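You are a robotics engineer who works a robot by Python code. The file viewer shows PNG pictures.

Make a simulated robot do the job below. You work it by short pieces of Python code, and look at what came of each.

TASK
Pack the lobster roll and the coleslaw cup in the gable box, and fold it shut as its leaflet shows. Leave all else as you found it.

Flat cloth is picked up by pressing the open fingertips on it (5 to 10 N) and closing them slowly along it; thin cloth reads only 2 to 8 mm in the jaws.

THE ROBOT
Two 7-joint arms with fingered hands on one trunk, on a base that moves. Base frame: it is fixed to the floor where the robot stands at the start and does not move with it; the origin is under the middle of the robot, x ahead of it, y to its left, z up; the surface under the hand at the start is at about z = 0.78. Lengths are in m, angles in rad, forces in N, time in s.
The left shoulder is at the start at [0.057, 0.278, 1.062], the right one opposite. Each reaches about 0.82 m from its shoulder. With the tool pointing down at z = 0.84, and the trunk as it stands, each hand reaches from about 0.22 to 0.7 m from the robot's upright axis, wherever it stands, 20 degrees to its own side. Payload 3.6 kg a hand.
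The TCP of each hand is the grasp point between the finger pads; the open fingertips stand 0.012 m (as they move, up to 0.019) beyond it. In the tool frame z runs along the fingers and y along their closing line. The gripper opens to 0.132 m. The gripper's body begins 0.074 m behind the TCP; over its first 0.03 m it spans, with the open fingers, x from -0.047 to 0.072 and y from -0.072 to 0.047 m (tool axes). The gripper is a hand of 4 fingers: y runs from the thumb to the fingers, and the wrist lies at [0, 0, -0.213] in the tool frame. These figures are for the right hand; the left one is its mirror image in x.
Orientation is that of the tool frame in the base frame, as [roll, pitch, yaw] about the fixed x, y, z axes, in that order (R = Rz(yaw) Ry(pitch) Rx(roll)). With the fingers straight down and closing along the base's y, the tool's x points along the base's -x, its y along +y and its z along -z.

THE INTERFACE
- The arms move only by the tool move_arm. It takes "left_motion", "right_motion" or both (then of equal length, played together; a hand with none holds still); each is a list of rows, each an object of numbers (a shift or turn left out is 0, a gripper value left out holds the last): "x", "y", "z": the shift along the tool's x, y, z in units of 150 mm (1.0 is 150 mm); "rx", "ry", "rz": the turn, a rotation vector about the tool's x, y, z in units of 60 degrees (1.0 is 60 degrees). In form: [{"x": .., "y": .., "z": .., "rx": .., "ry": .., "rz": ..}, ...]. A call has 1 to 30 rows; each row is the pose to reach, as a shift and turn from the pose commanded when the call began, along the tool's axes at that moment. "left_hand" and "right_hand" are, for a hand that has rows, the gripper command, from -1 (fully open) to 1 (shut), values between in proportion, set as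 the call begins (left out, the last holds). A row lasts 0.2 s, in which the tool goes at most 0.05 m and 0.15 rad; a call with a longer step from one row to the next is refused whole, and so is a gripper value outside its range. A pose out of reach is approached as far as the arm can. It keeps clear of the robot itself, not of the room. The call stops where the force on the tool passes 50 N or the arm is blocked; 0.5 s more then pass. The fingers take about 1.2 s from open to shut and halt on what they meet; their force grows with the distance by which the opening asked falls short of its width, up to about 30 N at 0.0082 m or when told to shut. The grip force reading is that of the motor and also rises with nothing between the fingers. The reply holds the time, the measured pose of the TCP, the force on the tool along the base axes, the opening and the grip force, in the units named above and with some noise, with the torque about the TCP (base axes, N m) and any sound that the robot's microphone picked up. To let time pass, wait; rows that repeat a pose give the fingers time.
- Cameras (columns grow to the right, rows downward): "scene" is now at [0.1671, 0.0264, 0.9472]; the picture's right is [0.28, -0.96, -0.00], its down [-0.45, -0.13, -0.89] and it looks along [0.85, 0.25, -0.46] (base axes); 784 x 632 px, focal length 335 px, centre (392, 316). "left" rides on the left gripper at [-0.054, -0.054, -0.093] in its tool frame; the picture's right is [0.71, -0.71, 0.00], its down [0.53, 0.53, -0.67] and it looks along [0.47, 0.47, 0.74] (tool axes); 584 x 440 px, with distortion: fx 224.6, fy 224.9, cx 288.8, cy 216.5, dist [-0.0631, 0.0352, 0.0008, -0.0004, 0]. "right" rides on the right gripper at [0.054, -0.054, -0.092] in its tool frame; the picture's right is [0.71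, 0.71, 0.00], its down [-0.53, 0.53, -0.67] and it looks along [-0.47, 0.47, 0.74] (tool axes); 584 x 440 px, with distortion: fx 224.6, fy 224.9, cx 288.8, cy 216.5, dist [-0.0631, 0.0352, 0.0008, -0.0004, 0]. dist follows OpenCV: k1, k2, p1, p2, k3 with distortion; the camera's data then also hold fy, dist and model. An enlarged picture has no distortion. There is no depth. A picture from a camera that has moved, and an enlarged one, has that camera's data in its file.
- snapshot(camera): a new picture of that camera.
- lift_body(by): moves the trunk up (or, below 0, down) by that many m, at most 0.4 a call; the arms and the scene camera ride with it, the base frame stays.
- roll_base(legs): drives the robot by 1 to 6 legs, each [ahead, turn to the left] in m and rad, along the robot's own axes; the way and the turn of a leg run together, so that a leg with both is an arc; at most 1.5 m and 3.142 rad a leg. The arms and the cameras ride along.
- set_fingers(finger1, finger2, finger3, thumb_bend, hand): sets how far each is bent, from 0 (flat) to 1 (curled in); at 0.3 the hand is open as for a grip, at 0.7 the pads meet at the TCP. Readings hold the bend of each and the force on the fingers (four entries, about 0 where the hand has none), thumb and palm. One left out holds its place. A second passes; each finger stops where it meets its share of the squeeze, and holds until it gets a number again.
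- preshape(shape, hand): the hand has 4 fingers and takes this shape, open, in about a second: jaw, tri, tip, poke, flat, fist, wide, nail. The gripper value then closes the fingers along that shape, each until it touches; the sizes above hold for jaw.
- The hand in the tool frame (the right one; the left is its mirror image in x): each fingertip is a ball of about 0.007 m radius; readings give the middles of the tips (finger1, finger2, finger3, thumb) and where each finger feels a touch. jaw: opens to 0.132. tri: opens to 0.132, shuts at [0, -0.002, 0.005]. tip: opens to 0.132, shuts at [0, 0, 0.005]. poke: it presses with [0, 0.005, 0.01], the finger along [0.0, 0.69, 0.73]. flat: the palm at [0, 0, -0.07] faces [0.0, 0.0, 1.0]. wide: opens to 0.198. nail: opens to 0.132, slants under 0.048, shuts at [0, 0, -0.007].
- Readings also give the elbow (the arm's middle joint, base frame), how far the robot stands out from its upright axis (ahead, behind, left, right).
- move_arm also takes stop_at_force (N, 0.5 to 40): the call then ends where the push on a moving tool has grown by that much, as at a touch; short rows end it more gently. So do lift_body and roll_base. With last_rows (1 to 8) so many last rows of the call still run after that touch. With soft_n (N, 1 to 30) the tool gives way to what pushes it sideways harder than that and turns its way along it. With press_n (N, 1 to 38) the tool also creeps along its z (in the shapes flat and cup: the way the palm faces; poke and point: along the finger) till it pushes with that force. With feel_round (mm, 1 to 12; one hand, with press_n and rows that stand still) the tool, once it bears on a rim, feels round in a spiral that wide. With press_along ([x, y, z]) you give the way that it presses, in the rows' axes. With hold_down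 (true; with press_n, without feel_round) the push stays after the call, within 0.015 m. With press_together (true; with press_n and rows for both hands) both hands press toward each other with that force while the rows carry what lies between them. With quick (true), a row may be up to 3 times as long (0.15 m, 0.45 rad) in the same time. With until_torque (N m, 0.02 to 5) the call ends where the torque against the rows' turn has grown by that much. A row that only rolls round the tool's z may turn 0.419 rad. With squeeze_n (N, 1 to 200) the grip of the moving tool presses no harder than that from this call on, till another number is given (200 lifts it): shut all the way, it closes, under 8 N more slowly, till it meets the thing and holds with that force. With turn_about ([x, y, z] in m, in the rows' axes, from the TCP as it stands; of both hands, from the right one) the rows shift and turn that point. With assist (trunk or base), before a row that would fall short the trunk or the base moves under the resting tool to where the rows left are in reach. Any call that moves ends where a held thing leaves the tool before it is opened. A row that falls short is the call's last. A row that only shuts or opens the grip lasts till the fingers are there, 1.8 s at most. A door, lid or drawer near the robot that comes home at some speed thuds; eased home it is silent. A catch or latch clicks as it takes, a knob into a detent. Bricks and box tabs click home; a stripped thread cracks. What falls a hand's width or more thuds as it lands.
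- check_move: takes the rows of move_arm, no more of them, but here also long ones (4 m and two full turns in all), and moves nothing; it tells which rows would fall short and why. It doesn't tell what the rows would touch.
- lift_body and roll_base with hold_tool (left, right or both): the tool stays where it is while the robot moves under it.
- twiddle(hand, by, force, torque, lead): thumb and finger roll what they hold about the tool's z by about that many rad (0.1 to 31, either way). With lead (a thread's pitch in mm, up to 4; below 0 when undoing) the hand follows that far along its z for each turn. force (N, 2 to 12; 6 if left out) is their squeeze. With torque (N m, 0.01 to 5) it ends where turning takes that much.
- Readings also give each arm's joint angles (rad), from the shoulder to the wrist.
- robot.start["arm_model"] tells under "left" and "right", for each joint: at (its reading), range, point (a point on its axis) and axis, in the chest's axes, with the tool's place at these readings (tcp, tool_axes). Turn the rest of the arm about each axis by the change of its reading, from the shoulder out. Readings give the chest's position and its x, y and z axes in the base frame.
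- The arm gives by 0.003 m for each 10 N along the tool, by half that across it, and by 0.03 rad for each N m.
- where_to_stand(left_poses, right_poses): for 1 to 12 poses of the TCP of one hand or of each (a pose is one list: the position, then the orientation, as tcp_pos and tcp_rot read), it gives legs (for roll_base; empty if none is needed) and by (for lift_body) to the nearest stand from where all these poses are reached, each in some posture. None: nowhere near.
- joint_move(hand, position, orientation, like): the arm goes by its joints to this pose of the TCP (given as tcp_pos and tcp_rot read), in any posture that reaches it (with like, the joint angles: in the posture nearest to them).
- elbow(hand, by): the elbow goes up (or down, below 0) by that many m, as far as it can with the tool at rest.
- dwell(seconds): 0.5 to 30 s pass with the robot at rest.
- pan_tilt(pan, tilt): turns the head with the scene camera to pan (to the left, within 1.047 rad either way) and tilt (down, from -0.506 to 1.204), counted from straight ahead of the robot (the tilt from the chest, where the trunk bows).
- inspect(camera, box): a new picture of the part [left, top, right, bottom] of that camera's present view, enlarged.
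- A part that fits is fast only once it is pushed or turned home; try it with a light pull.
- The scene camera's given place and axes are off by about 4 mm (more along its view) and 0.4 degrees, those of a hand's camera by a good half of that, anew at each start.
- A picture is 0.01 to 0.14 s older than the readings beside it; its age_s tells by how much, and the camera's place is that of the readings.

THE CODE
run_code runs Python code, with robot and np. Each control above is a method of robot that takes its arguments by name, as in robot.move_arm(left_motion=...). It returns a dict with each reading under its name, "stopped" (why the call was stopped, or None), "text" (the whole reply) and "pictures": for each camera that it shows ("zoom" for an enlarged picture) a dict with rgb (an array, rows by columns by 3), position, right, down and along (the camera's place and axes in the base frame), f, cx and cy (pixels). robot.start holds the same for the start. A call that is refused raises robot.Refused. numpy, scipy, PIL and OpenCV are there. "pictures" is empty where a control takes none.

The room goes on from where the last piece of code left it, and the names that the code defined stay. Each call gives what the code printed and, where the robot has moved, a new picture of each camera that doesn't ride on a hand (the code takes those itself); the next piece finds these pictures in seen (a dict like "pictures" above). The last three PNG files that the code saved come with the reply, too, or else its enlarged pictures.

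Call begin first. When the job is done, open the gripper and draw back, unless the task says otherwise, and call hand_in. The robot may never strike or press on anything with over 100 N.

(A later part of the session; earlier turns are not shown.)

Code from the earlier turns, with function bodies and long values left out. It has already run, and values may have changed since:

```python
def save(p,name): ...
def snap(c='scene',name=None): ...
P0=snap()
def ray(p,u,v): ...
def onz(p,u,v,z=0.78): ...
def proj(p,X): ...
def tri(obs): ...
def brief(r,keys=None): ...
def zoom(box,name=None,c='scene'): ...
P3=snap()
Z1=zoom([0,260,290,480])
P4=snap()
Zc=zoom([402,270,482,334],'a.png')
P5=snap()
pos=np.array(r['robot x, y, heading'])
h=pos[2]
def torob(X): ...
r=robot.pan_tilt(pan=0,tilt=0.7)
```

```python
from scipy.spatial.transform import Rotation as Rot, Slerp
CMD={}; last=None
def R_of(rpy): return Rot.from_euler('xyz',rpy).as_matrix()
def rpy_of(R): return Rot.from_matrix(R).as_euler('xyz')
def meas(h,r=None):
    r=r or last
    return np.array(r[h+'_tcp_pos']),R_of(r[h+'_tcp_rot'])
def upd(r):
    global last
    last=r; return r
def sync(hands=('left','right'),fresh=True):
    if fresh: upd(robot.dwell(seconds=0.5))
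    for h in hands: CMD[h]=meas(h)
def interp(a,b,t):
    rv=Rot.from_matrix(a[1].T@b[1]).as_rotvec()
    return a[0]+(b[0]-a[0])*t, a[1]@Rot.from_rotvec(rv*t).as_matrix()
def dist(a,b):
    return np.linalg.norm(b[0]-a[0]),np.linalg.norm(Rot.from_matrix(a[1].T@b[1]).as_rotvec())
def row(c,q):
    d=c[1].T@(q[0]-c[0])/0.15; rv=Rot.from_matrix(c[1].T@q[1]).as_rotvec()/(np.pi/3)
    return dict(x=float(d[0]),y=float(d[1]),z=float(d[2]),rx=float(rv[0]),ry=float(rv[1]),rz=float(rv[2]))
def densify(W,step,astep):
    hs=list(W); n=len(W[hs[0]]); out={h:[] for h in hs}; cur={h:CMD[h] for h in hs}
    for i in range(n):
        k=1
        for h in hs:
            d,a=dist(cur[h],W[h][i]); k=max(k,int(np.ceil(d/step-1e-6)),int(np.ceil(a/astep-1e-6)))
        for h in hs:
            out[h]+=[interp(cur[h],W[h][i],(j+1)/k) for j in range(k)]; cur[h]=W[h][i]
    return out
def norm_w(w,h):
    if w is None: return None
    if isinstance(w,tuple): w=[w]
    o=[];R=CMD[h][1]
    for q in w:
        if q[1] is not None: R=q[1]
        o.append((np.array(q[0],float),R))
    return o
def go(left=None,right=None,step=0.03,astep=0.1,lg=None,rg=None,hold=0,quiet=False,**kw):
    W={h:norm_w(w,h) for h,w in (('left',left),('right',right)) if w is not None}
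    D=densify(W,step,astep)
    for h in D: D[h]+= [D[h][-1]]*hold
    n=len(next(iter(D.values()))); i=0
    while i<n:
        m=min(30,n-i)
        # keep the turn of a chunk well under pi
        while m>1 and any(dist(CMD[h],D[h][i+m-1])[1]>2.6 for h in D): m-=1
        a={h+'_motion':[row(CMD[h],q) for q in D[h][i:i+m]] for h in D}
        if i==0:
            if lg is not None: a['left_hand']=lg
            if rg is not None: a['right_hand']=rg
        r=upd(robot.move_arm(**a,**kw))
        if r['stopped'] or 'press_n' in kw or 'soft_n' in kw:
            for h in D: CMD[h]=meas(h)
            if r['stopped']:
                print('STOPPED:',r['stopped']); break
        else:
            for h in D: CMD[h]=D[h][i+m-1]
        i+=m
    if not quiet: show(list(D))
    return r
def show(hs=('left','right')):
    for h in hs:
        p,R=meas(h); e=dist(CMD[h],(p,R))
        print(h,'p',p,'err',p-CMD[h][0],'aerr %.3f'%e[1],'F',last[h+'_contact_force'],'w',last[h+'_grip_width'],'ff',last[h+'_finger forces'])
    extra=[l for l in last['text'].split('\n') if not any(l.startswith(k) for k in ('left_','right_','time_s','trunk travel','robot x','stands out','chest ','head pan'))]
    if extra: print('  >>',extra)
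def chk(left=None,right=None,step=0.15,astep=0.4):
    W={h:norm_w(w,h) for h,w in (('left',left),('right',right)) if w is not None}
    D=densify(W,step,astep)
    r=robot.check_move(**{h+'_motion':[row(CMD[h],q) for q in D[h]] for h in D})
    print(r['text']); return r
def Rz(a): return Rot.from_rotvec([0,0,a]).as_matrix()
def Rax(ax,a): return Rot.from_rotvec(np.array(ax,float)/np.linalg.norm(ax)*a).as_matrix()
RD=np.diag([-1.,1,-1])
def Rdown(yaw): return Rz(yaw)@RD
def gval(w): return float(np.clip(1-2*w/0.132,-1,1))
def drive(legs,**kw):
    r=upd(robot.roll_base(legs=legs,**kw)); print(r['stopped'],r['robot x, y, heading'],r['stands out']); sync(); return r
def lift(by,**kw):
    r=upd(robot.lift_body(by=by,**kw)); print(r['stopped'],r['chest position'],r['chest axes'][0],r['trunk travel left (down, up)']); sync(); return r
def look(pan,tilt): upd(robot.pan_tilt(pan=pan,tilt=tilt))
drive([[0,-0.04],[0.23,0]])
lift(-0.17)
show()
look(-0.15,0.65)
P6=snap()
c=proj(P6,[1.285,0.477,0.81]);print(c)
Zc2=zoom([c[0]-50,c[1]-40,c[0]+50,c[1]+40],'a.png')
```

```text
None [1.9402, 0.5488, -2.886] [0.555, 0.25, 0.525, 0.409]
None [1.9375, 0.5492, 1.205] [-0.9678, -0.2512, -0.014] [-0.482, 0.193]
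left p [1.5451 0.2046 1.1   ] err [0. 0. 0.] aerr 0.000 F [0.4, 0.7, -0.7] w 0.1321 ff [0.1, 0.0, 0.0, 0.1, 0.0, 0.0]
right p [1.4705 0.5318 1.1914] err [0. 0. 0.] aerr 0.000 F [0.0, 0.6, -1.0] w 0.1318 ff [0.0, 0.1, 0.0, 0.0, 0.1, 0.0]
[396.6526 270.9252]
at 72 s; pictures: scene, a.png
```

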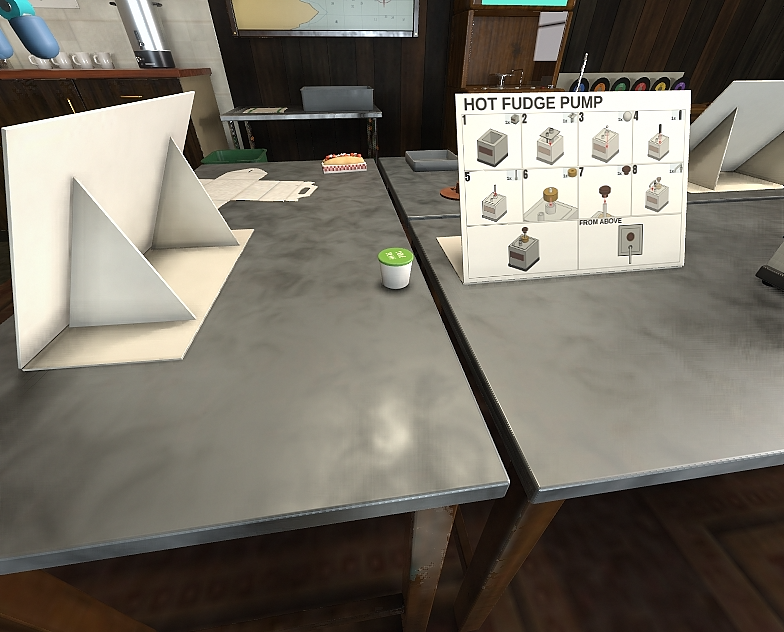

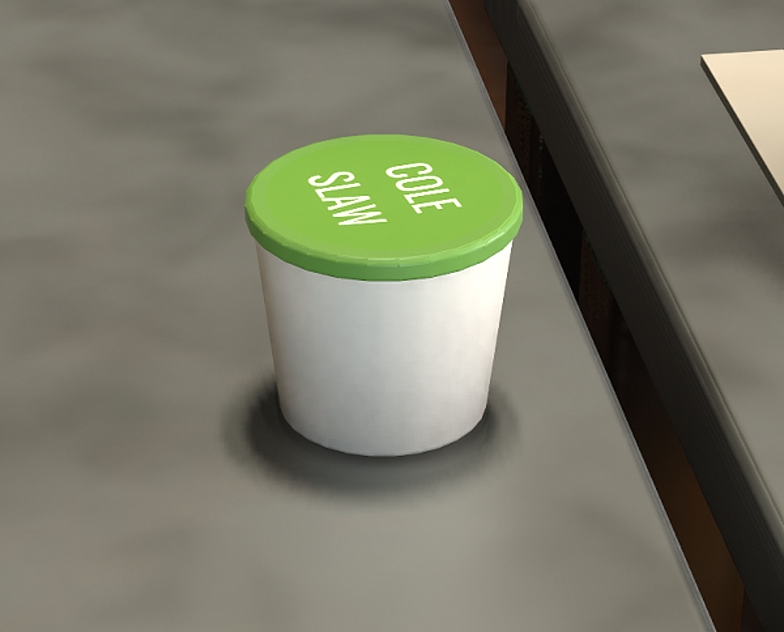

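```python
a,b,f=onz(Zc2,280,402),onz(Zc2,486,402),onz(Zc2,383,456)
print(a,b,f,np.linalg.norm(a-b))
cb=(a+b)/2
for zz in [0.83,0.835,0.84]:
    a,b=onz(Zc2,245,197,zz),onz(Zc2,523,197,zz);print(zz,(a+b)/2,np.linalg.norm(a-b),(onz(Zc2,384,134,zz)+onz(Zc2,384,262,zz))/2)
print(tri([(Zc,396,253),(Zc2,384,196),(P0,245,202)]))
hd=last['robot x, y, heading'][2]
chk(right=[([cb[0],cb[1],1.0],Rdown(hd)),([cb[0],cb[1],0.81],None)])
```

```text
[1.2741 0.4507 0.78  ] [1.2691 0.4972 0.78  ] [1.2941 0.4762 0.78  ] 0.0467719746962083
0.83 [1.2687 0.4736 0.83  ] 0.06015381621182387 [1.2679 0.4735 0.83  ]
0.835 [1.2784 0.4745 0.835 ] 0.059011944226026215 [1.2777 0.4744 0.835 ]
0.84 [1.2882 0.4754 0.84  ] 0.05787007224022846 [1.2874 0.4753 0.84  ]
(array([1.2609, 0.4781, 0.8283]), [0.0065, 0.0055, 0.012])
right hand would fall short: row 2, 3, 4 (row 2: the arm is stretched; short by 0.065 m and 0.0 rad; no clear posture reaches the last pose from here; it does with the base 0.1 m ahead and 0.0 to the left and the trunk moved by -0.15; with assist the robot looks for a place from which the rows are in reach)
right fingertips at the last pose, as now bent (base frame): [[1.341, 0.493, 0.807], [1.29, 0.405, 0.807], [1.202, 0.456, 0.807], [1.253, 0.545, 0.807]]
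at 72 s; pictures: scene
```

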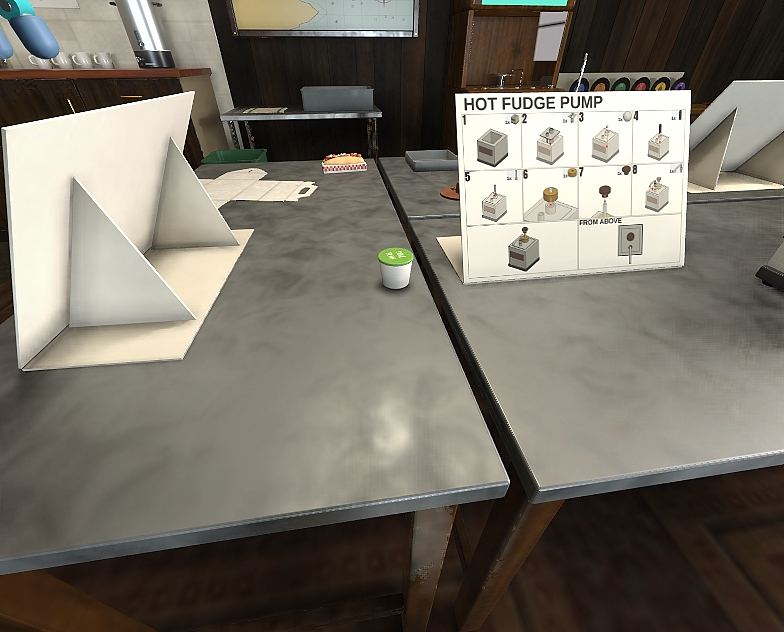

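```python
def rf(a,l,z):
    x,y,h=last['robot x, y, heading']; return np.array([x+a*np.cos(h)-l*np.sin(h),y+a*np.sin(h)+l*np.cos(h),z])
def torf(X):
    x,y,h=last['robot x, y, heading']; d=np.array(X[:2])-[x,y]; return np.array([d[0]*np.cos(h)+d[1]*np.sin(h),-d[0]*np.sin(h)+d[1]*np.cos(h),X[2]])
def HD(): return last['robot x, y, heading'][2]
go(left=(rf(0.38,0.27,1.2),None))
lift(-0.17)
show()
chk(right=[([1.272,0.474,0.95],Rdown(hd)),([1.272,0.474,0.81],None)])
print(torf([1.272,0.474,0.8]))
```

```text
left p [1.6415 0.1897 1.2025] err [-0.     -0.0012  0.0025] aerr 0.000 F [0.0, 0.4, 1.0] w 0.1321 ff [0.1, 0.0, 0.0, 0.0, 0.0, 0.0]
  >> ["left joints allow a turn about the tool's z of: [2.618, -3.665]"]
None [1.9238, 0.5454, 1.0361] [-0.9643, -0.2502, -0.0865] [-0.312, 0.363]
left p [1.6416 0.1892 1.0333] err [0. 0. 0.] aerr 0.000 F [0.4, -0.7, -0.3] w 0.1321 ff [0.0, 0.0, 0.0, 0.0, 0.1, 0.0]
right p [1.4706 0.5314 1.0215] err [0. 0. 0.] aerr 0.000 F [-0.2, 0.5, 0.5] w 0.1318 ff [0.1, 0.1, 0.0, 0.0, 0.0, 0.0]
right hand would fall short: row 2, 3 (row 2: the arm is stretched; short by 0.046 m and 0.0 rad; no clear posture reaches the last pose from here; it does with the base 0.1 m ahead and 0.0 to the left; it does with the tool turned by [-0.454, 0.262, 0.0] rad about the base axes; with assist the robot looks for a place from which the rows are in reach)
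right fingertips at the last pose, as now bent (base frame): [[1.342, 0.493, 0.806], [1.29, 0.405, 0.806], [1.203, 0.457, 0.807], [1.254, 0.545, 0.807]]
[ 0.6655 -0.0966  0.8   ]
at 77 s; pictures: scene
```

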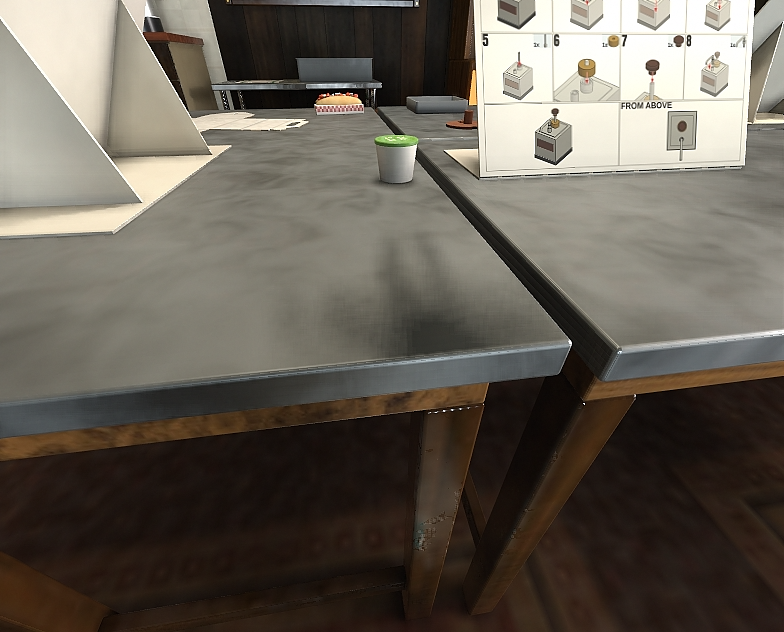

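```python
drive([[-0.02,0],[0,0.35]])
print(torf([1.272,0.474,0.8]))
chk(right=[([1.272,0.474,0.93],Rdown(HD()-0.35)),([1.272,0.474,0.81],None)])
look(-0.48,0.4)
P7=snap()
c=proj(P7,[1.272,0.474,0.81]);print(c)
Zc3=zoom([c[0]-50,c[1]-40,c[0]+50,c[1]+40],'a.png')
```

```text
None [1.9563, 0.5707, -2.541] [0.542, 0.261, 0.575, 0.415]
[ 0.622  -0.3103  0.8   ]
every row is in reach
right fingertips at the last pose, as now bent (base frame): [[1.341, 0.494, 0.807], [1.289, 0.406, 0.807], [1.201, 0.458, 0.807], [1.253, 0.546, 0.807]]
[405.9806 264.1366]
at 82 s; pictures: scene, a.png
```

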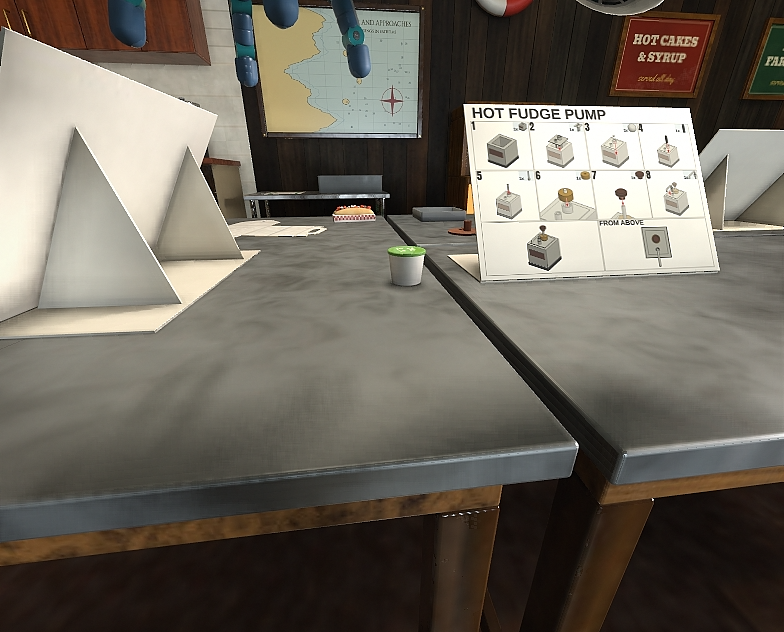

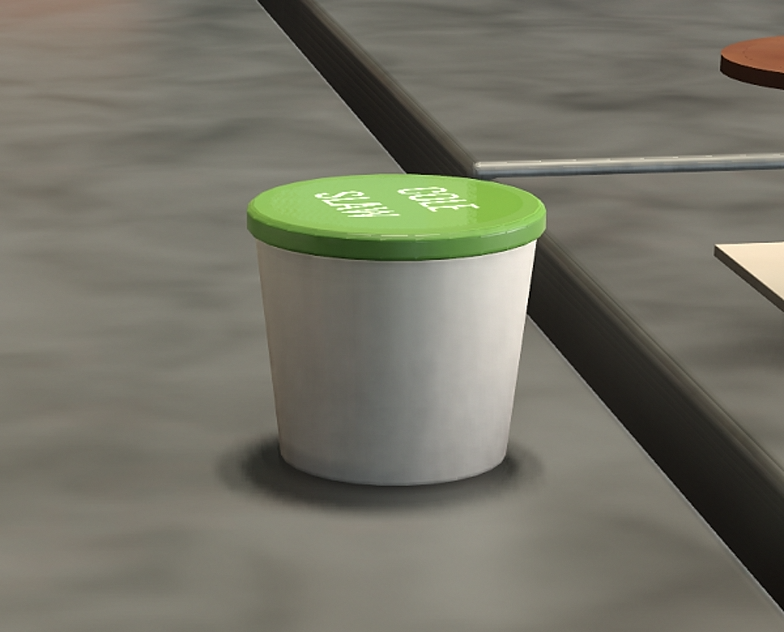

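```python
print(tri([(Zc,396,253),(Zc2,384,196),(Zc3,396,205)]))
Rg=Rdown(HD()-0.35)
go(right=[([1.272,0.474,0.98],Rg),([1.272,0.474,0.91],None)])
H1=snap('right','a.png')
print(proj(H1,[1.272,0.474,0.832]))
```

```text
(array([1.276 , 0.4744, 0.8337]), [0.0004, 0.0002, 0.0005])
right p [1.272  0.476  0.9133] err [0.     0.002  0.0033] aerr 0.006 F [0.4, -0.5, 0.4] w 0.1318 ff [0.0, 0.1, 0.1, 0.0, 0.1, 0.0]
  >> ["right joints allow a turn about the tool's z of: [3.84, -2.094]"]
[290.6438 146.5209]
at 85 s; pictures: scene, a.png
```

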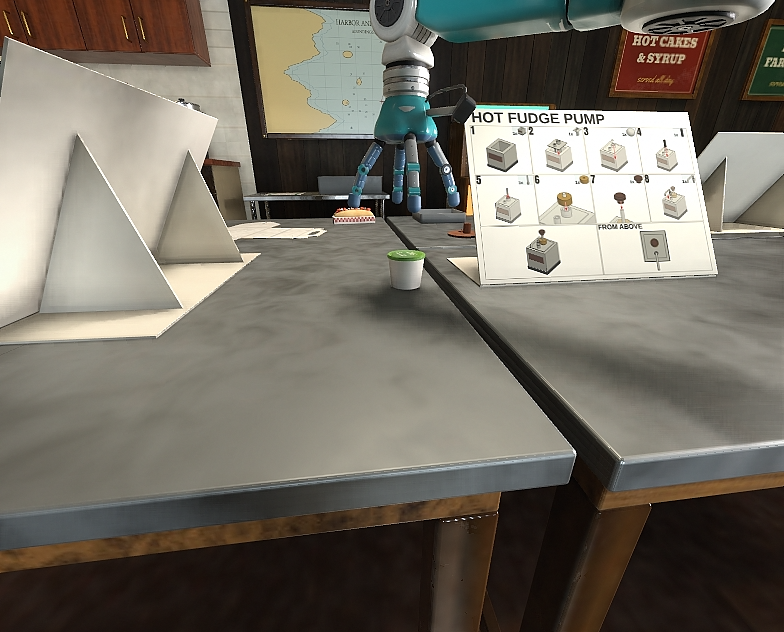

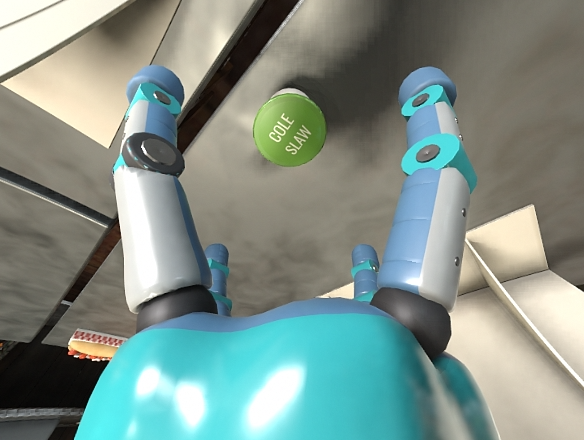

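```python
print(onz(H1,290,130,0.833))
X,e=tri([(H1,290,130),(Zc2,384,196),(Zc3,396,205)]);print(X,e)
cupxy=onz(H1,290,130,X[2])
go(right=[([cupxy[0],cupxy[1],0.87],None),([cupxy[0],cupxy[1],0.815],None)],step=0.015,hold=2)
snap('right','a.png')
go(right=CMD['right'],rg=1,hold=6,squeeze_n=8)
print(last['text'])
```

```text
[1.2787 0.4862 0.833 ]
[1.2779 0.4783 0.8332] [0.0076, 0.0042, 0.0034]
right p [1.2777 0.4884 0.8156] err [-0.001   0.0021  0.0006] aerr 0.006 F [0.1, 0.4, -0.7] w 0.1318 ff [0.1, 0.0, 0.0, 0.0, 0.0, 0.0]
  >> ["right joints allow a turn about the tool's z of: [3.665, -2.269]"]
right p [1.2775 0.4884 0.8156] err [-0.0012  0.0021  0.0006] aerr 0.006 F [-0.3, 0.5, -0.1] w 0.0437 ff [7.0, 7.2, 7.8, 0.0, 6.0, 0.0]
  >> ["right joints allow a turn about the tool's z of: [3.665, -2.269]"]
time_s: 92.9
left_tcp_pos: [1.7928, 0.1306, 1.0319]
left_tcp_rot: [3.136, 0.001, 0.602]
left_contact_force: [-0.1, -0.4, 0.5]
left_mean force: [-0.05, -0.01, -0.04]
left_moment: [-0.02, 0.0, -0.01]
left_grip_width: 0.1321
left_grip_force: 0.0
left_shape: jaw
left_bend: [0.3, 0.3, 0.3, 0.3]
left_finger forces: [0.0, 0.0, 0.0, 0.0, 0.1, 0.1]
left_fingertips: [[-0.0726, -0.0009, 0.0052], [-0.0001, 0.074, 0.0049], [0.0728, 0.0002, 0.005], [0.0008, -0.073, 0.0047]]
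left_joint angles: [1.492, 1.232, -0.705, 2.0, -1.182, 2.004, -0.353]
left_elbow: [2.0189, 0.0041, 1.1176]
right_tcp_pos: [1.2775, 0.4884, 0.8156]
right_tcp_rot: [3.138, 0.002, 0.244]
right_contact_force: [-0.3, 0.5, -0.1]
right_mean force: [-0.05, -0.05, -0.05]
right_moment: [0.0, 0.01, 0.0]
right_grip_width: 0.0437
right_grip_force: 8.3
right_shape: jaw
right_bend: [0.6, 0.53, 0.52, 0.58]
right_finger forces: [7.0, 7.2, 7.8, 0.0, 6.0, 0.0]
right_fingertips: [[0.0219, 0.0004, 0.0048], [-0.0004, 0.0354, 0.0053], [-0.0357, -0.0005, 0.0055], [0.0002, -0.0248, 0.0052]]
right_touch: [[0.0187, 0.0006, 0.0056], [-0.001, 0.0308, 0.0053], [-0.0318, 0.0, 0.005], [-0.0008, -0.0199, 0.0041]]
right_joint angles: [1.435, 0.862, -1.262, 1.058, 1.581, -1.506, -0.731]
right_elbow: [1.4386, 0.7287, 1.0487]
right joints allow a turn about the tool's z of: [3.665, -2.269]
trunk travel left (down, up): [-0.319, 0.356]
robot x, y, heading: [1.9551, 0.5731, -2.543]
stands out: [0.669, 0.259, 0.576, 0.487]
chest position: [1.9399, 0.5596, 1.0424]
chest axes: [[-0.8219, -0.5635, -0.0827], [0.5655, -0.8248, 0.0], [-0.0683, -0.0468, 0.9966]]
head pan, tilt: [-0.48, 0.4]
at 93 s; pictures: scene, a.png
```

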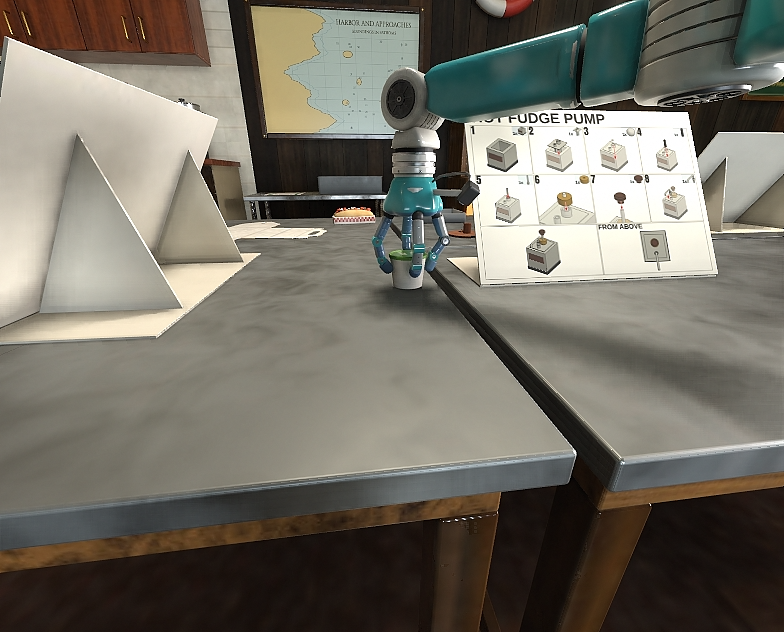

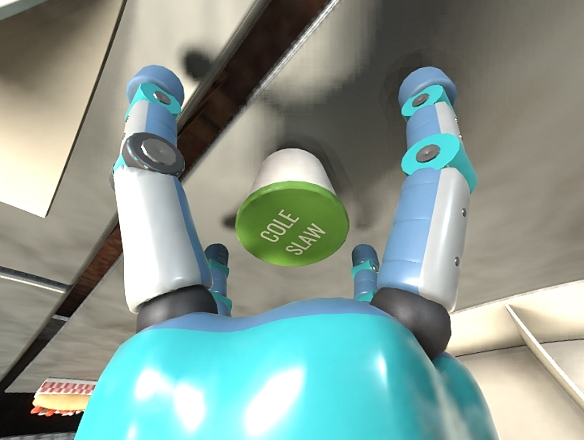

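```python
CUPOFF=np.array([-0.007,0.0053,0]); CUPZ=0.8156
p,R=CMD['right']
go(right=(p+[0,0,0.1],None),step=0.015)
go(right=(rf(0.45,-0.2,1.0),None),step=0.025)
lift(0.22)
show()
drive([[-0.25,0]])
snap('right','a.png')
```

```text
right p [1.2775 0.4871 0.9178] err [-0.0012  0.0008  0.0028] aerr 0.006 F [0.4, 0.6, -1.1] w 0.0436 ff [6.7, 7.5, 8.2, 0.0, 4.7, 0.0]
  >> ["right joints allow a turn about the tool's z of: [3.665, -2.269]"]
right p [1.4703 0.4849 1.0013] err [-0.0003  0.0001  0.0013] aerr 0.006 F [-0.5, 0.6, -1.6] w 0.0432 ff [5.3, 7.8, 7.8, 0.1, 4.7, 0.0]
  >> ["right joints allow a turn about the tool's z of: [3.142, -2.967]"]
None [1.9514, 0.5694, 1.2618] [-0.8247, -0.5655, -0.0062] [-0.539, 0.136]
left p [1.7938 0.1292 1.2521] err [0. 0. 0.] aerr 0.000 F [-0.5, -0.1, 0.9] w 0.1321 ff [0.1, 0.1, 0.0, 0.0, 0.1, 0.0]
right p [1.4702 0.4837 1.2216] err [0. 0. 0.] aerr 0.000 F [-0.6, 0.9, -1.3] w 0.0446 ff [4.8, 8.1, 8.1, 0.1, 4.6, 0.1]
None [2.1601, 0.7143, -2.547] [0.514, 0.26, 0.571, 0.505]
at 104 s; pictures: scene, a.png
```

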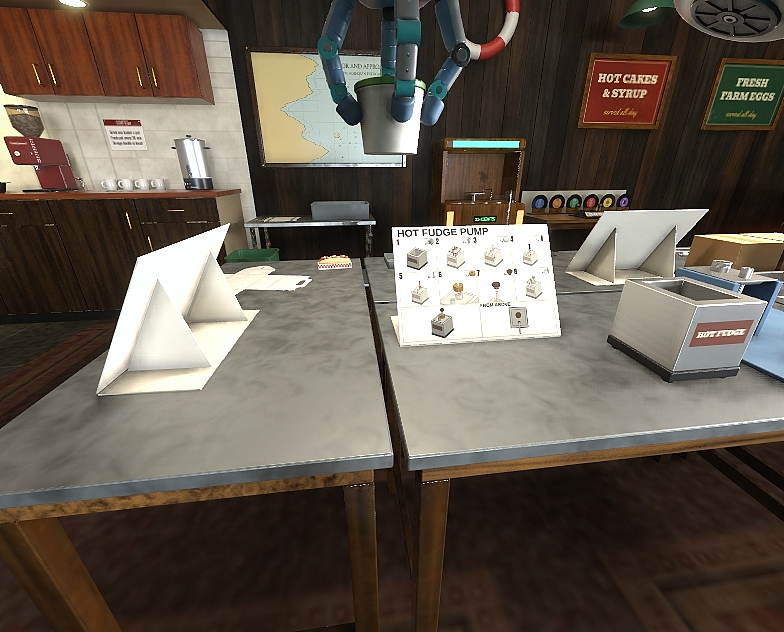

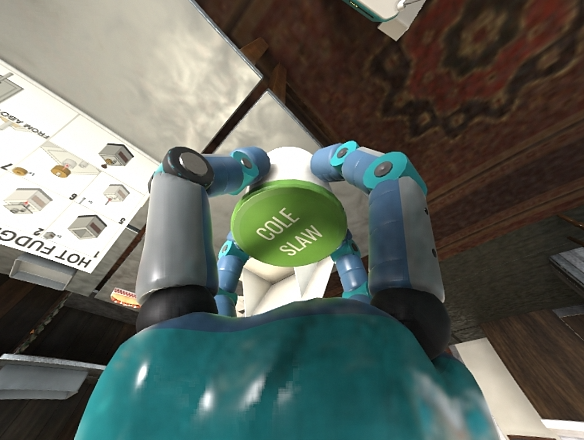

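```python
def wrap(a): return (a+np.pi)%(2*np.pi)-np.pi
def drive_to(pts,final):
    for P in pts:
        x,y,h=last['robot x, y, heading']; d=np.array(P)-[x,y]; L=np.linalg.norm(d)
        legs=[[0,wrap(np.arctan2(d[1],d[0])-h)]]
        n=int(np.ceil(L/1.4)); legs+=[[L/n,0]]*n
        r=drive(legs)
        if r['stopped']: return r
    return drive([[0,wrap(final-HD())]])
C2=np.array([0.5,-0.32]);TU=np.array([np.cos(0.245),np.sin(0.245)]);TW=np.array([-TU[1],TU[0]])
def tb(u,w): return C2+u*TU+w*TW
def totb(X): d=np.array(X[:2])-C2; return np.array([d@TU,d@TW])
drive_to([tb(1.85,-0.68),tb(-0.48,-0.68),tb(-0.48,0.33)],0.245)
show()
look(0,0.75)
```

```text
None [2.4587, -0.5282, -1.334] [0.512, 0.261, 0.571, 0.505]
None [0.1951, -1.1002, -2.911] [0.512, 0.259, 0.571, 0.505]
None [-0.0619, -0.1245, 1.809] [0.513, 0.251, 0.57, 0.506]
None [-0.0764, -0.0545, 0.202] [0.511, 0.261, 0.567, 0.509]
left p [0.2458 0.2805 1.2502] err [0. 0. 0.] aerr 0.000 F [1.2, -0.9, -0.1] w 0.1321 ff [0.0, 0.0, 0.0, 0.1, 0.1, 0.0]
right p [ 0.4026 -0.1731  1.2189] err [0. 0. 0.] aerr 0.000 F [0.5, -0.8, -0.8] w 0.0444 ff [4.6, 7.3, 7.9, 0.1, 5.1, 0.0]
at 148 s; pictures: scene
```

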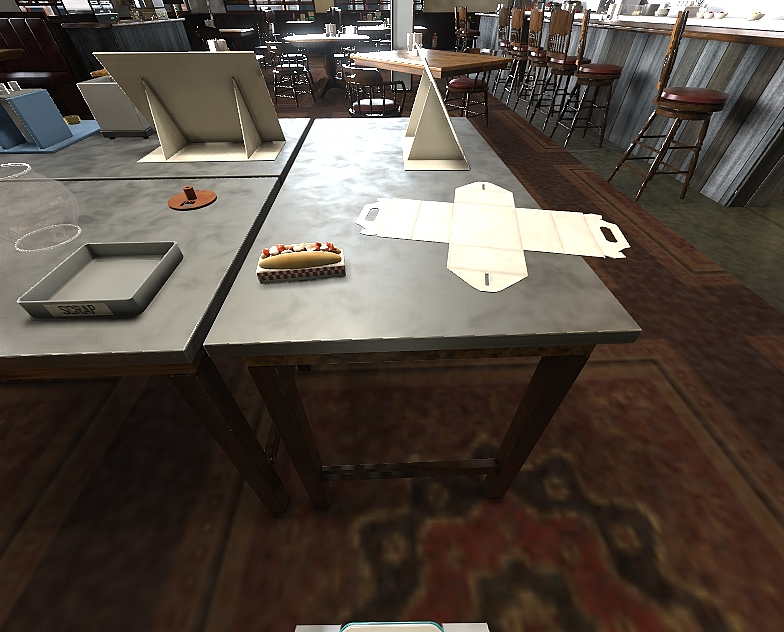

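```python
P=snap()
for n,uv,zz in [('c1',(204,346),.78),('c2',(641,331),.78),('legL',(320,510),0),('legR',(494,501),0),('legL2',(280,516),0),('box',(487,228),.78),('roll',(302,275),.78)]:
    X=onz(P,*uv,zz);print(n,X,torf(X))
drive([[0.22,0.0]])
look(0,0.8)
P8=snap()
c=proj(P8,[0.79,-0.09,0.78]);print(c)
```

```text
c1 [0.3438 0.313  0.78  ] [0.488  0.2735 0.78  ]
c2 [ 0.5062 -0.3183  0.78  ] [ 0.5165 -0.3777  0.78  ]
legL [0.376  0.2681 0.    ] [0.5102 0.2229 0.    ]
legR [ 0.5116 -0.2583  0.    ] [ 0.5342 -0.3201  0.    ]
legL2 [0.3354 0.3816 0.    ] [0.494  0.3424 0.    ]
box [ 0.7849 -0.0892  0.78  ] [ 0.8365 -0.211   0.78  ]
roll [0.5363 0.2426 0.78  ] [0.6618 0.1649 0.78  ]
None [0.1354, -0.0092, 0.2] [0.512, 0.256, 0.57, 0.508]
[512.9389 267.0505]
at 152 s; pictures: scene
```

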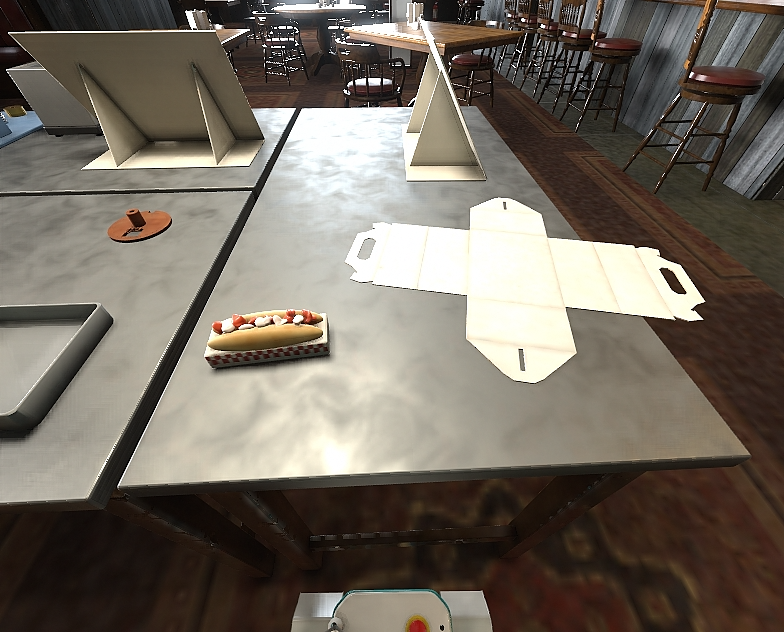

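```python
Zr=zoom([190,280,345,390],'a.png')
Zb=zoom([440,190,600,390],'b.png')
Zh=zoom([610,225,720,335],'c.png')
```

```text
at 152 s; pictures: a.png, b.png, c.png
```

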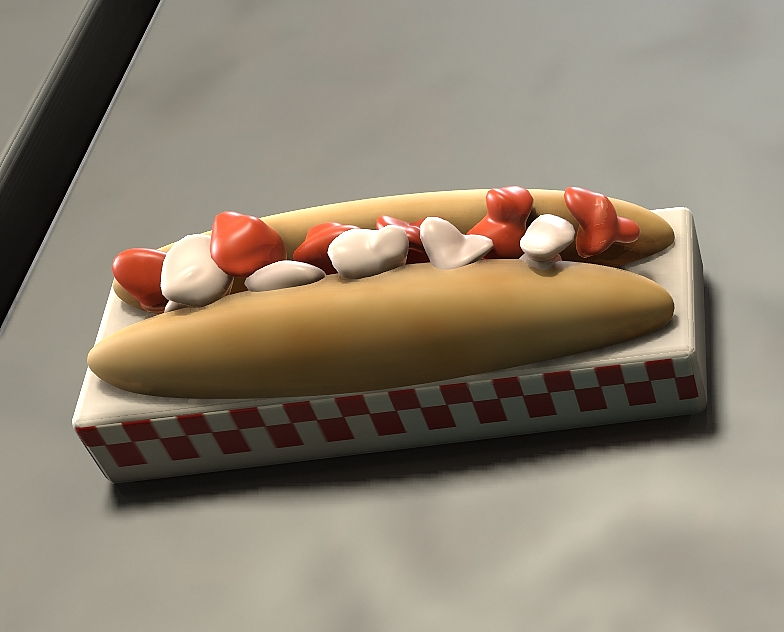

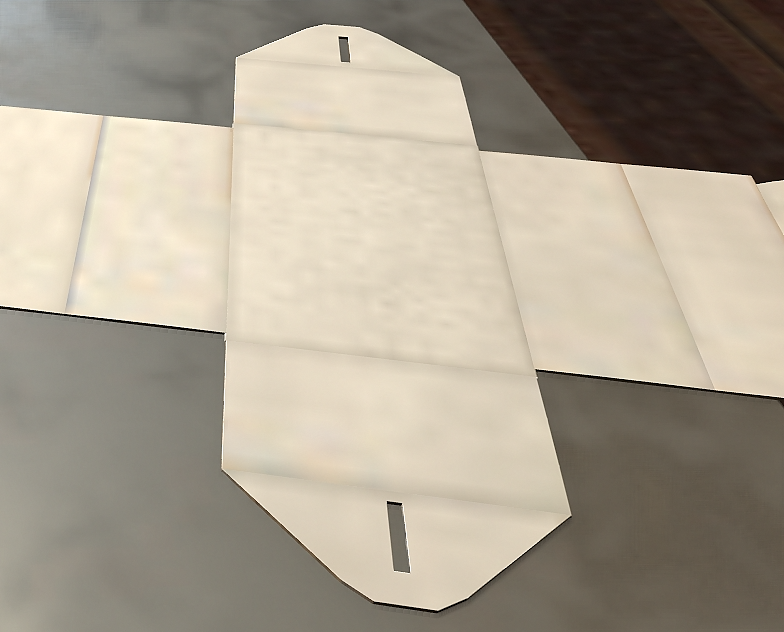

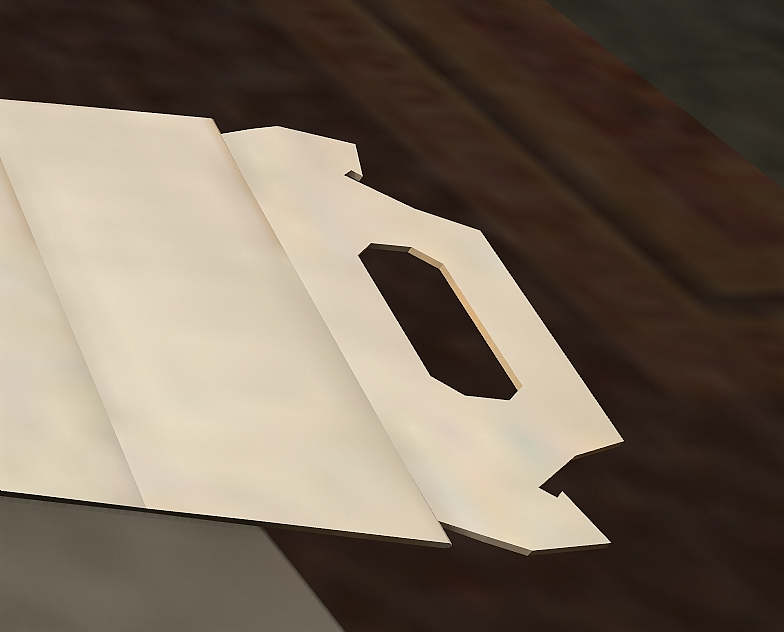

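```python
zt=0.782
cs=[onz(Zb,*uv,zt) for uv in [(226,332),(536,370),(481,151),(233,127)]]
BC=np.mean(cs,0); ex=(cs[2]+cs[3]-cs[0]-cs[1]); ex/=np.linalg.norm(ex); ey=np.cross([0,0,1],ex)
print(BC,np.arctan2(ex[1],ex[0]))
def inb(X): d=X-BC; return np.round([d@ex*1000,d@ey*1000],1)
for n,uv in dict(b1=(226,332),b2=(536,370),b3=(481,151),b4=(233,127),c1=(225,340),c2=(537,377),e1=(222,468),e2=(571,516),t0=(341,580),t1=(374,601),t2=(438,610),t3=(469,598),s1=(387,501),s2=(402,503),s3=(394,571),s4=(410,572),D1=(236,57),D2=(459,76),Dt1=(324,24),Dt2=(360,27),Ds=(343,62),Ds2=(343,37),wB=(66,313),wB2=(104,116),wA=(716,390),wA2=(621,164)).items():
    print(n,inb(onz(Zb,*uv,zt)))
for n,uv in dict(w=(146,508),r1=(451,543),r2=(212,119),h0=(441,522),h1=(528,551),h2=(610,543),h3=(562,491),h4=(557,496),h5=(539,487),h6=(575,457),h7=(623,440),h8=(481,231),h9=(411,208),h10=(344,175),h11=(362,176),h12=(355,144),h13=(278,126),h14=(221,134),o1=(358,255),o2=(430,376),o3=(466,396),o4=(510,400),o5=(521,387),o6=(443,264),o7=(371,243)).items():
    print(n,inb(onz(Zh,*uv,zt)))
a,b=onz(Zr,112,482),onz(Zr,706,411);print('tray',a,b,np.linalg.norm(a-b))
for zz in [0.8,0.805,0.81]:
    q=[onz(Zr,*uv,zz) for uv in [(73,425),(696,354),(690,208)]];print(zz,q,np.linalg.norm(q[1]-q[2]))
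```

```text
[ 0.7967 -0.0875  0.782 ] 0.020553391215121886
b1 [-96.   73.8]
b2 [-96.7 -73.8]
b3 [ 96.2 -74.3]
b4 [96.6 74.3]
c1 [-102.1   74.2]
c2 [-101.7  -73.5]
e1 [-186.3   73.4]
e2 [-186.8  -72.9]
t0 [-237.4   24.6]
t1 [-245.3   12.2]
t2 [-245.   -12.3]
t3 [-237.1  -25. ]
s1 [-192.4    3.2]
s2 [-192.4   -3.1]
s3 [-229.1    3.2]
s4 [-228.4   -3.1]
D1 [186.4  74.1]
D2 [187.1 -72.4]
Dt1 [245.9  13.2]
Dt2 [245.9 -11.8]
Ds [192.5   2.6]
Ds2 [228.6   0.8]
wB [-96.1 154.4]
wB2 [ 95.  154.9]
wA [ -95.7 -155.3]
wA2 [  96.6 -154.6]
w [ -95.8 -154.7]
r1 [ -95.3 -227.8]
r2 [  97.  -227.2]
h0 [ -87.6 -228.3]
h1 [ -94.8 -246. ]
h2 [ -88.  -267.8]
h3 [ -69.6 -264. ]
h4 [ -71.8 -261.9]
h5 [ -69.  -258.7]
h6 [ -54.9 -273. ]
h7 [ -45.3 -288.7]
h8 [  48.  -288.7]
h9 [  56.8 -272.3]
h10 [  71.6 -258.2]
h11 [  72.  -263.6]
h12 [  90.2 -267.7]
h13 [  96.6 -246.9]
h14 [  88.5 -227.4]
o1 [  28.7 -247.8]
o2 [ -26.4 -247.7]
o3 [ -33.7 -254.2]
o4 [ -33.3 -265.4]
o5 [ -26.9 -270.7]
o6 [  28.6 -271. ]
o7 [  35.7 -253.8]
tray [0.4939 0.3025 0.78  ] [0.5461 0.1606 0.78  ] 0.15120290978918374
0.8 [array([0.4963, 0.3062, 0.8   ]), array([0.5491, 0.1615, 0.8   ]), array([0.5992, 0.1806, 0.8   ])] 0.053655342219867855
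0.805 [array([0.4933, 0.302 , 0.805 ]), array([0.5453, 0.1595, 0.805 ]), array([0.5947, 0.1783, 0.805 ])] 0.05286466520513339
0.81 [array([0.4903, 0.2979, 0.81  ]), array([0.5415, 0.1574, 0.81  ]), array([0.5901, 0.176 , 0.81  ])] 0.05207398819039914
at 152 s; pictures: none, as the robot has not moved
```

```python
lift(-0.15)
def bx(X,Y,z): 
    p=BC+ex*X+ey*Y; return np.array([p[0],p[1],z])
Rg=Rdown(HD())
tgt=bx(-0.05,-0.032,0)-Rg@CUPOFF
chk(right=[([tgt[0],tgt[1],0.95],Rg),([tgt[0],tgt[1],0.81],Rg)])
go(right=[([tgt[0],tgt[1],0.95],Rg),([tgt[0],tgt[1],0.85],Rg)],step=0.025,hold=2)
snap('right','a.png')
look(-0.3,0.6)
```

```text
None [0.1469, -0.007, 1.1123] [0.979, 0.1992, -0.0437] [-0.39, 0.286]
every row is in reach
right fingertips at the last pose, as now bent (base frame): [[0.72, -0.131, 0.805], [0.735, -0.094, 0.805], [0.776, -0.12, 0.805], [0.747, -0.15, 0.806]]
right p [ 0.7424 -0.1273  0.8509] err [ 0.0009 -0.0002  0.0009] aerr 0.001 F [-0.9, -0.1, -1.2] w 0.0447 ff [4.8, 7.4, 7.8, 0.1, 4.8, 0.1]
  >> ["right joints allow a turn about the tool's z of: [3.84, -2.094]"]
at 159 s; pictures: scene, a.png
```

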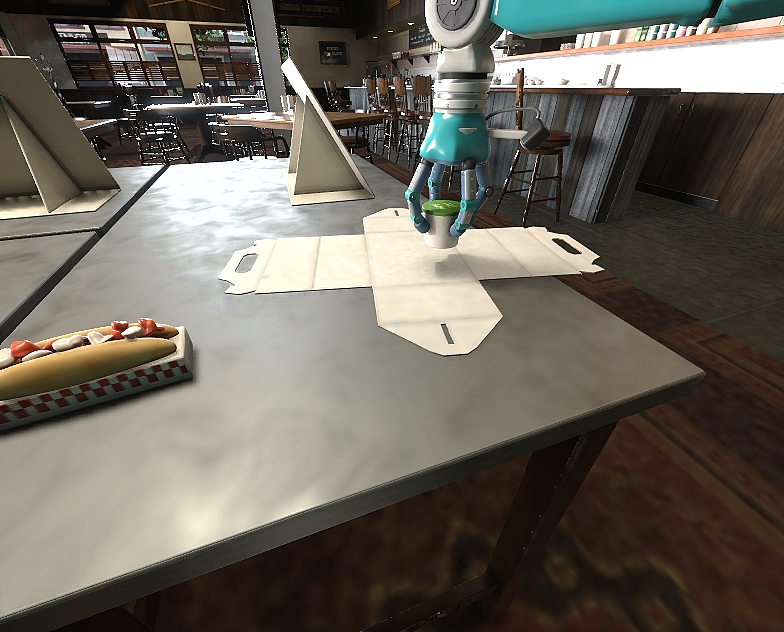

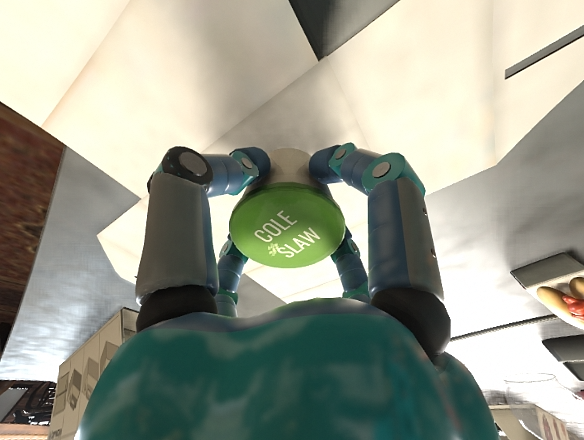

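```python
H=snap('right')
print('corner by hand cam',inb(onz(H,320,60,zt)),'slot',inb(onz(H,506,74,zt)))
p,R=CMD['right']
go(right=([p[0],p[1],0.828],None),step=0.012)
go(right=([p[0],p[1],0.810],None),step=0.002,stop_at_force=2.5)
S=snap()
c=proj(S,bx(-0.03,0,0.79))
Z=zoom([c[0]-80,c[1]-65,c[0]+80,c[1]+65],'a.png')
```

```text
corner by hand cam [-105.7  -75.3] slot [-197.4   -2.6]
right p [ 0.7423 -0.127   0.8292] err [0.0008 0.0001 0.0012] aerr 0.002 F [0.6, 0.4, -0.5] w 0.0447 ff [5.1, 6.9, 8.6, 0.0, 4.7, 0.1]
  >> ["right joints allow a turn about the tool's z of: [3.84, -2.094]"]
STOPPED: stopped in row 9 (right hand): the force on the tool changed by as much as was asked; the commanded pose now lies on the row's line, as far along as the tool got
right p [ 0.7419 -0.1268  0.8145] err [0. 0. 0.] aerr 0.000 F [-0.5, -0.3, 0.0] w 0.0447 ff [5.0, 6.9, 8.5, 0.0, 4.9, 0.1]
  >> ["right joints allow a turn about the tool's z of: [4.712, -2.094]", "stopped in row 9 (right hand): the force on the tool changed by as much as was asked; the commanded pose now lies on the row's line, as far along as the tool got"]
at 162 s; pictures: scene, a.png
```

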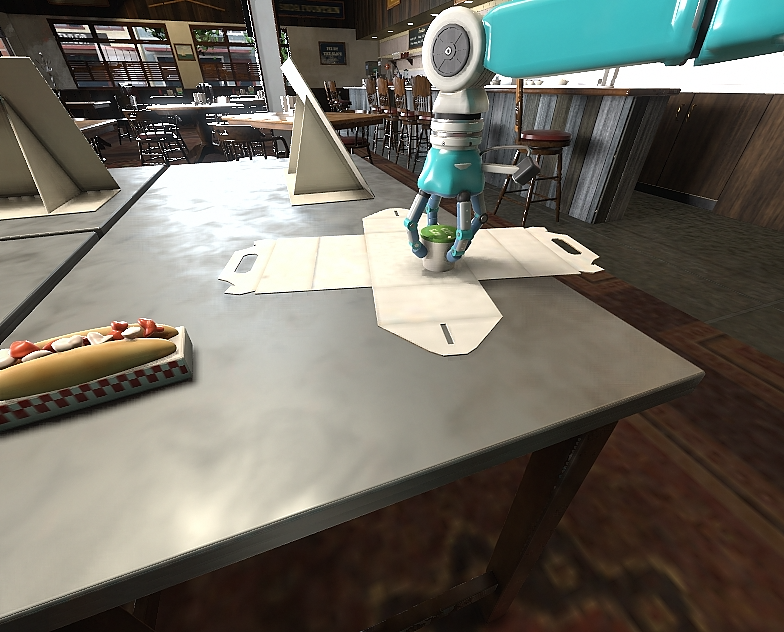

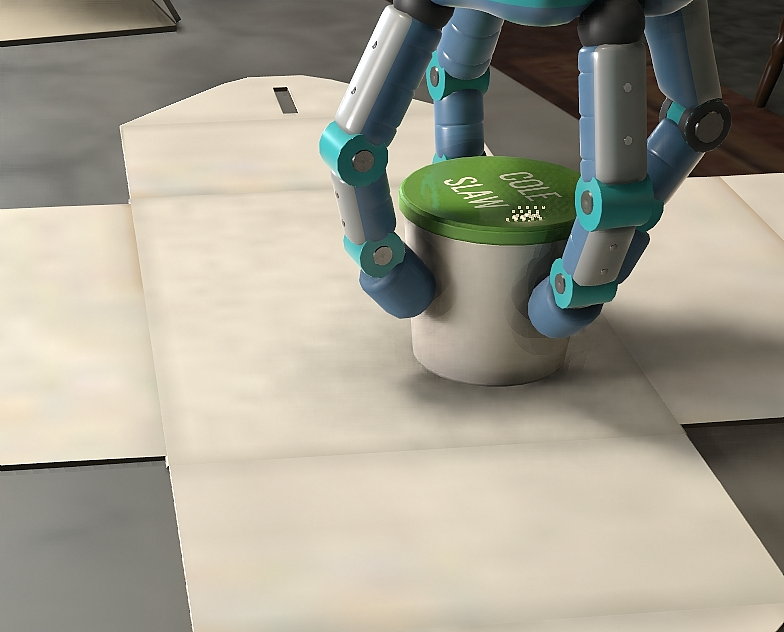

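```python
print([inb(onz(Z,*uv,zt)) for uv in [(165,457),(682,423),(131,204),(413,352),(567,352),(495,385)]])
go(right=CMD['right'],rg=gval(0.11),hold=4)
p,R=CMD['right']
go(right=([p[0],p[1],0.93],None),step=0.02)
go(right=(rf(0.45,-0.3,0.98),None))
Z=zoom([c[0]-80,c[1]-65,c[0]+80,c[1]+65],'a.png')
```

```text
[array([-96.8,  76.2]), array([-94.6, -73.3]), array([96.3, 75.6]), array([-39.8,  -5.2]), array([-45.5, -52.9]), array([-64.8, -25.3])]
right p [ 0.741  -0.127   0.8154] err [-0.0009 -0.0002  0.0009] aerr 0.000 F [-0.9, -0.2, -0.4] w 0.1101 ff [0.0, 0.1, 0.1, 0.0, 0.1, 0.0]
  >> ["right joints allow a turn about the tool's z of: [4.712, -2.094]"]
right p [ 0.7416 -0.127   0.9305] err [-0.0003 -0.0002  0.0005] aerr 0.002 F [0.3, -0.9, 0.1] w 0.1101 ff [0.0, 0.1, 0.0, 0.0, 0.0, 0.0]
  >> ["right joints allow a turn about the tool's z of: [3.84, -2.094]"]
right p [ 0.6348 -0.2156  0.981 ] err [-0.0012 -0.0017  0.001 ] aerr 0.004 F [-0.4, 0.2, -0.3] w 0.1101 ff [0.0, 0.0, 0.0, 0.1, 0.1, 0.1]
  >> ["right joints allow a turn about the tool's z of: [3.665, -2.269]"]
at 167 s; pictures: scene, a.png
```

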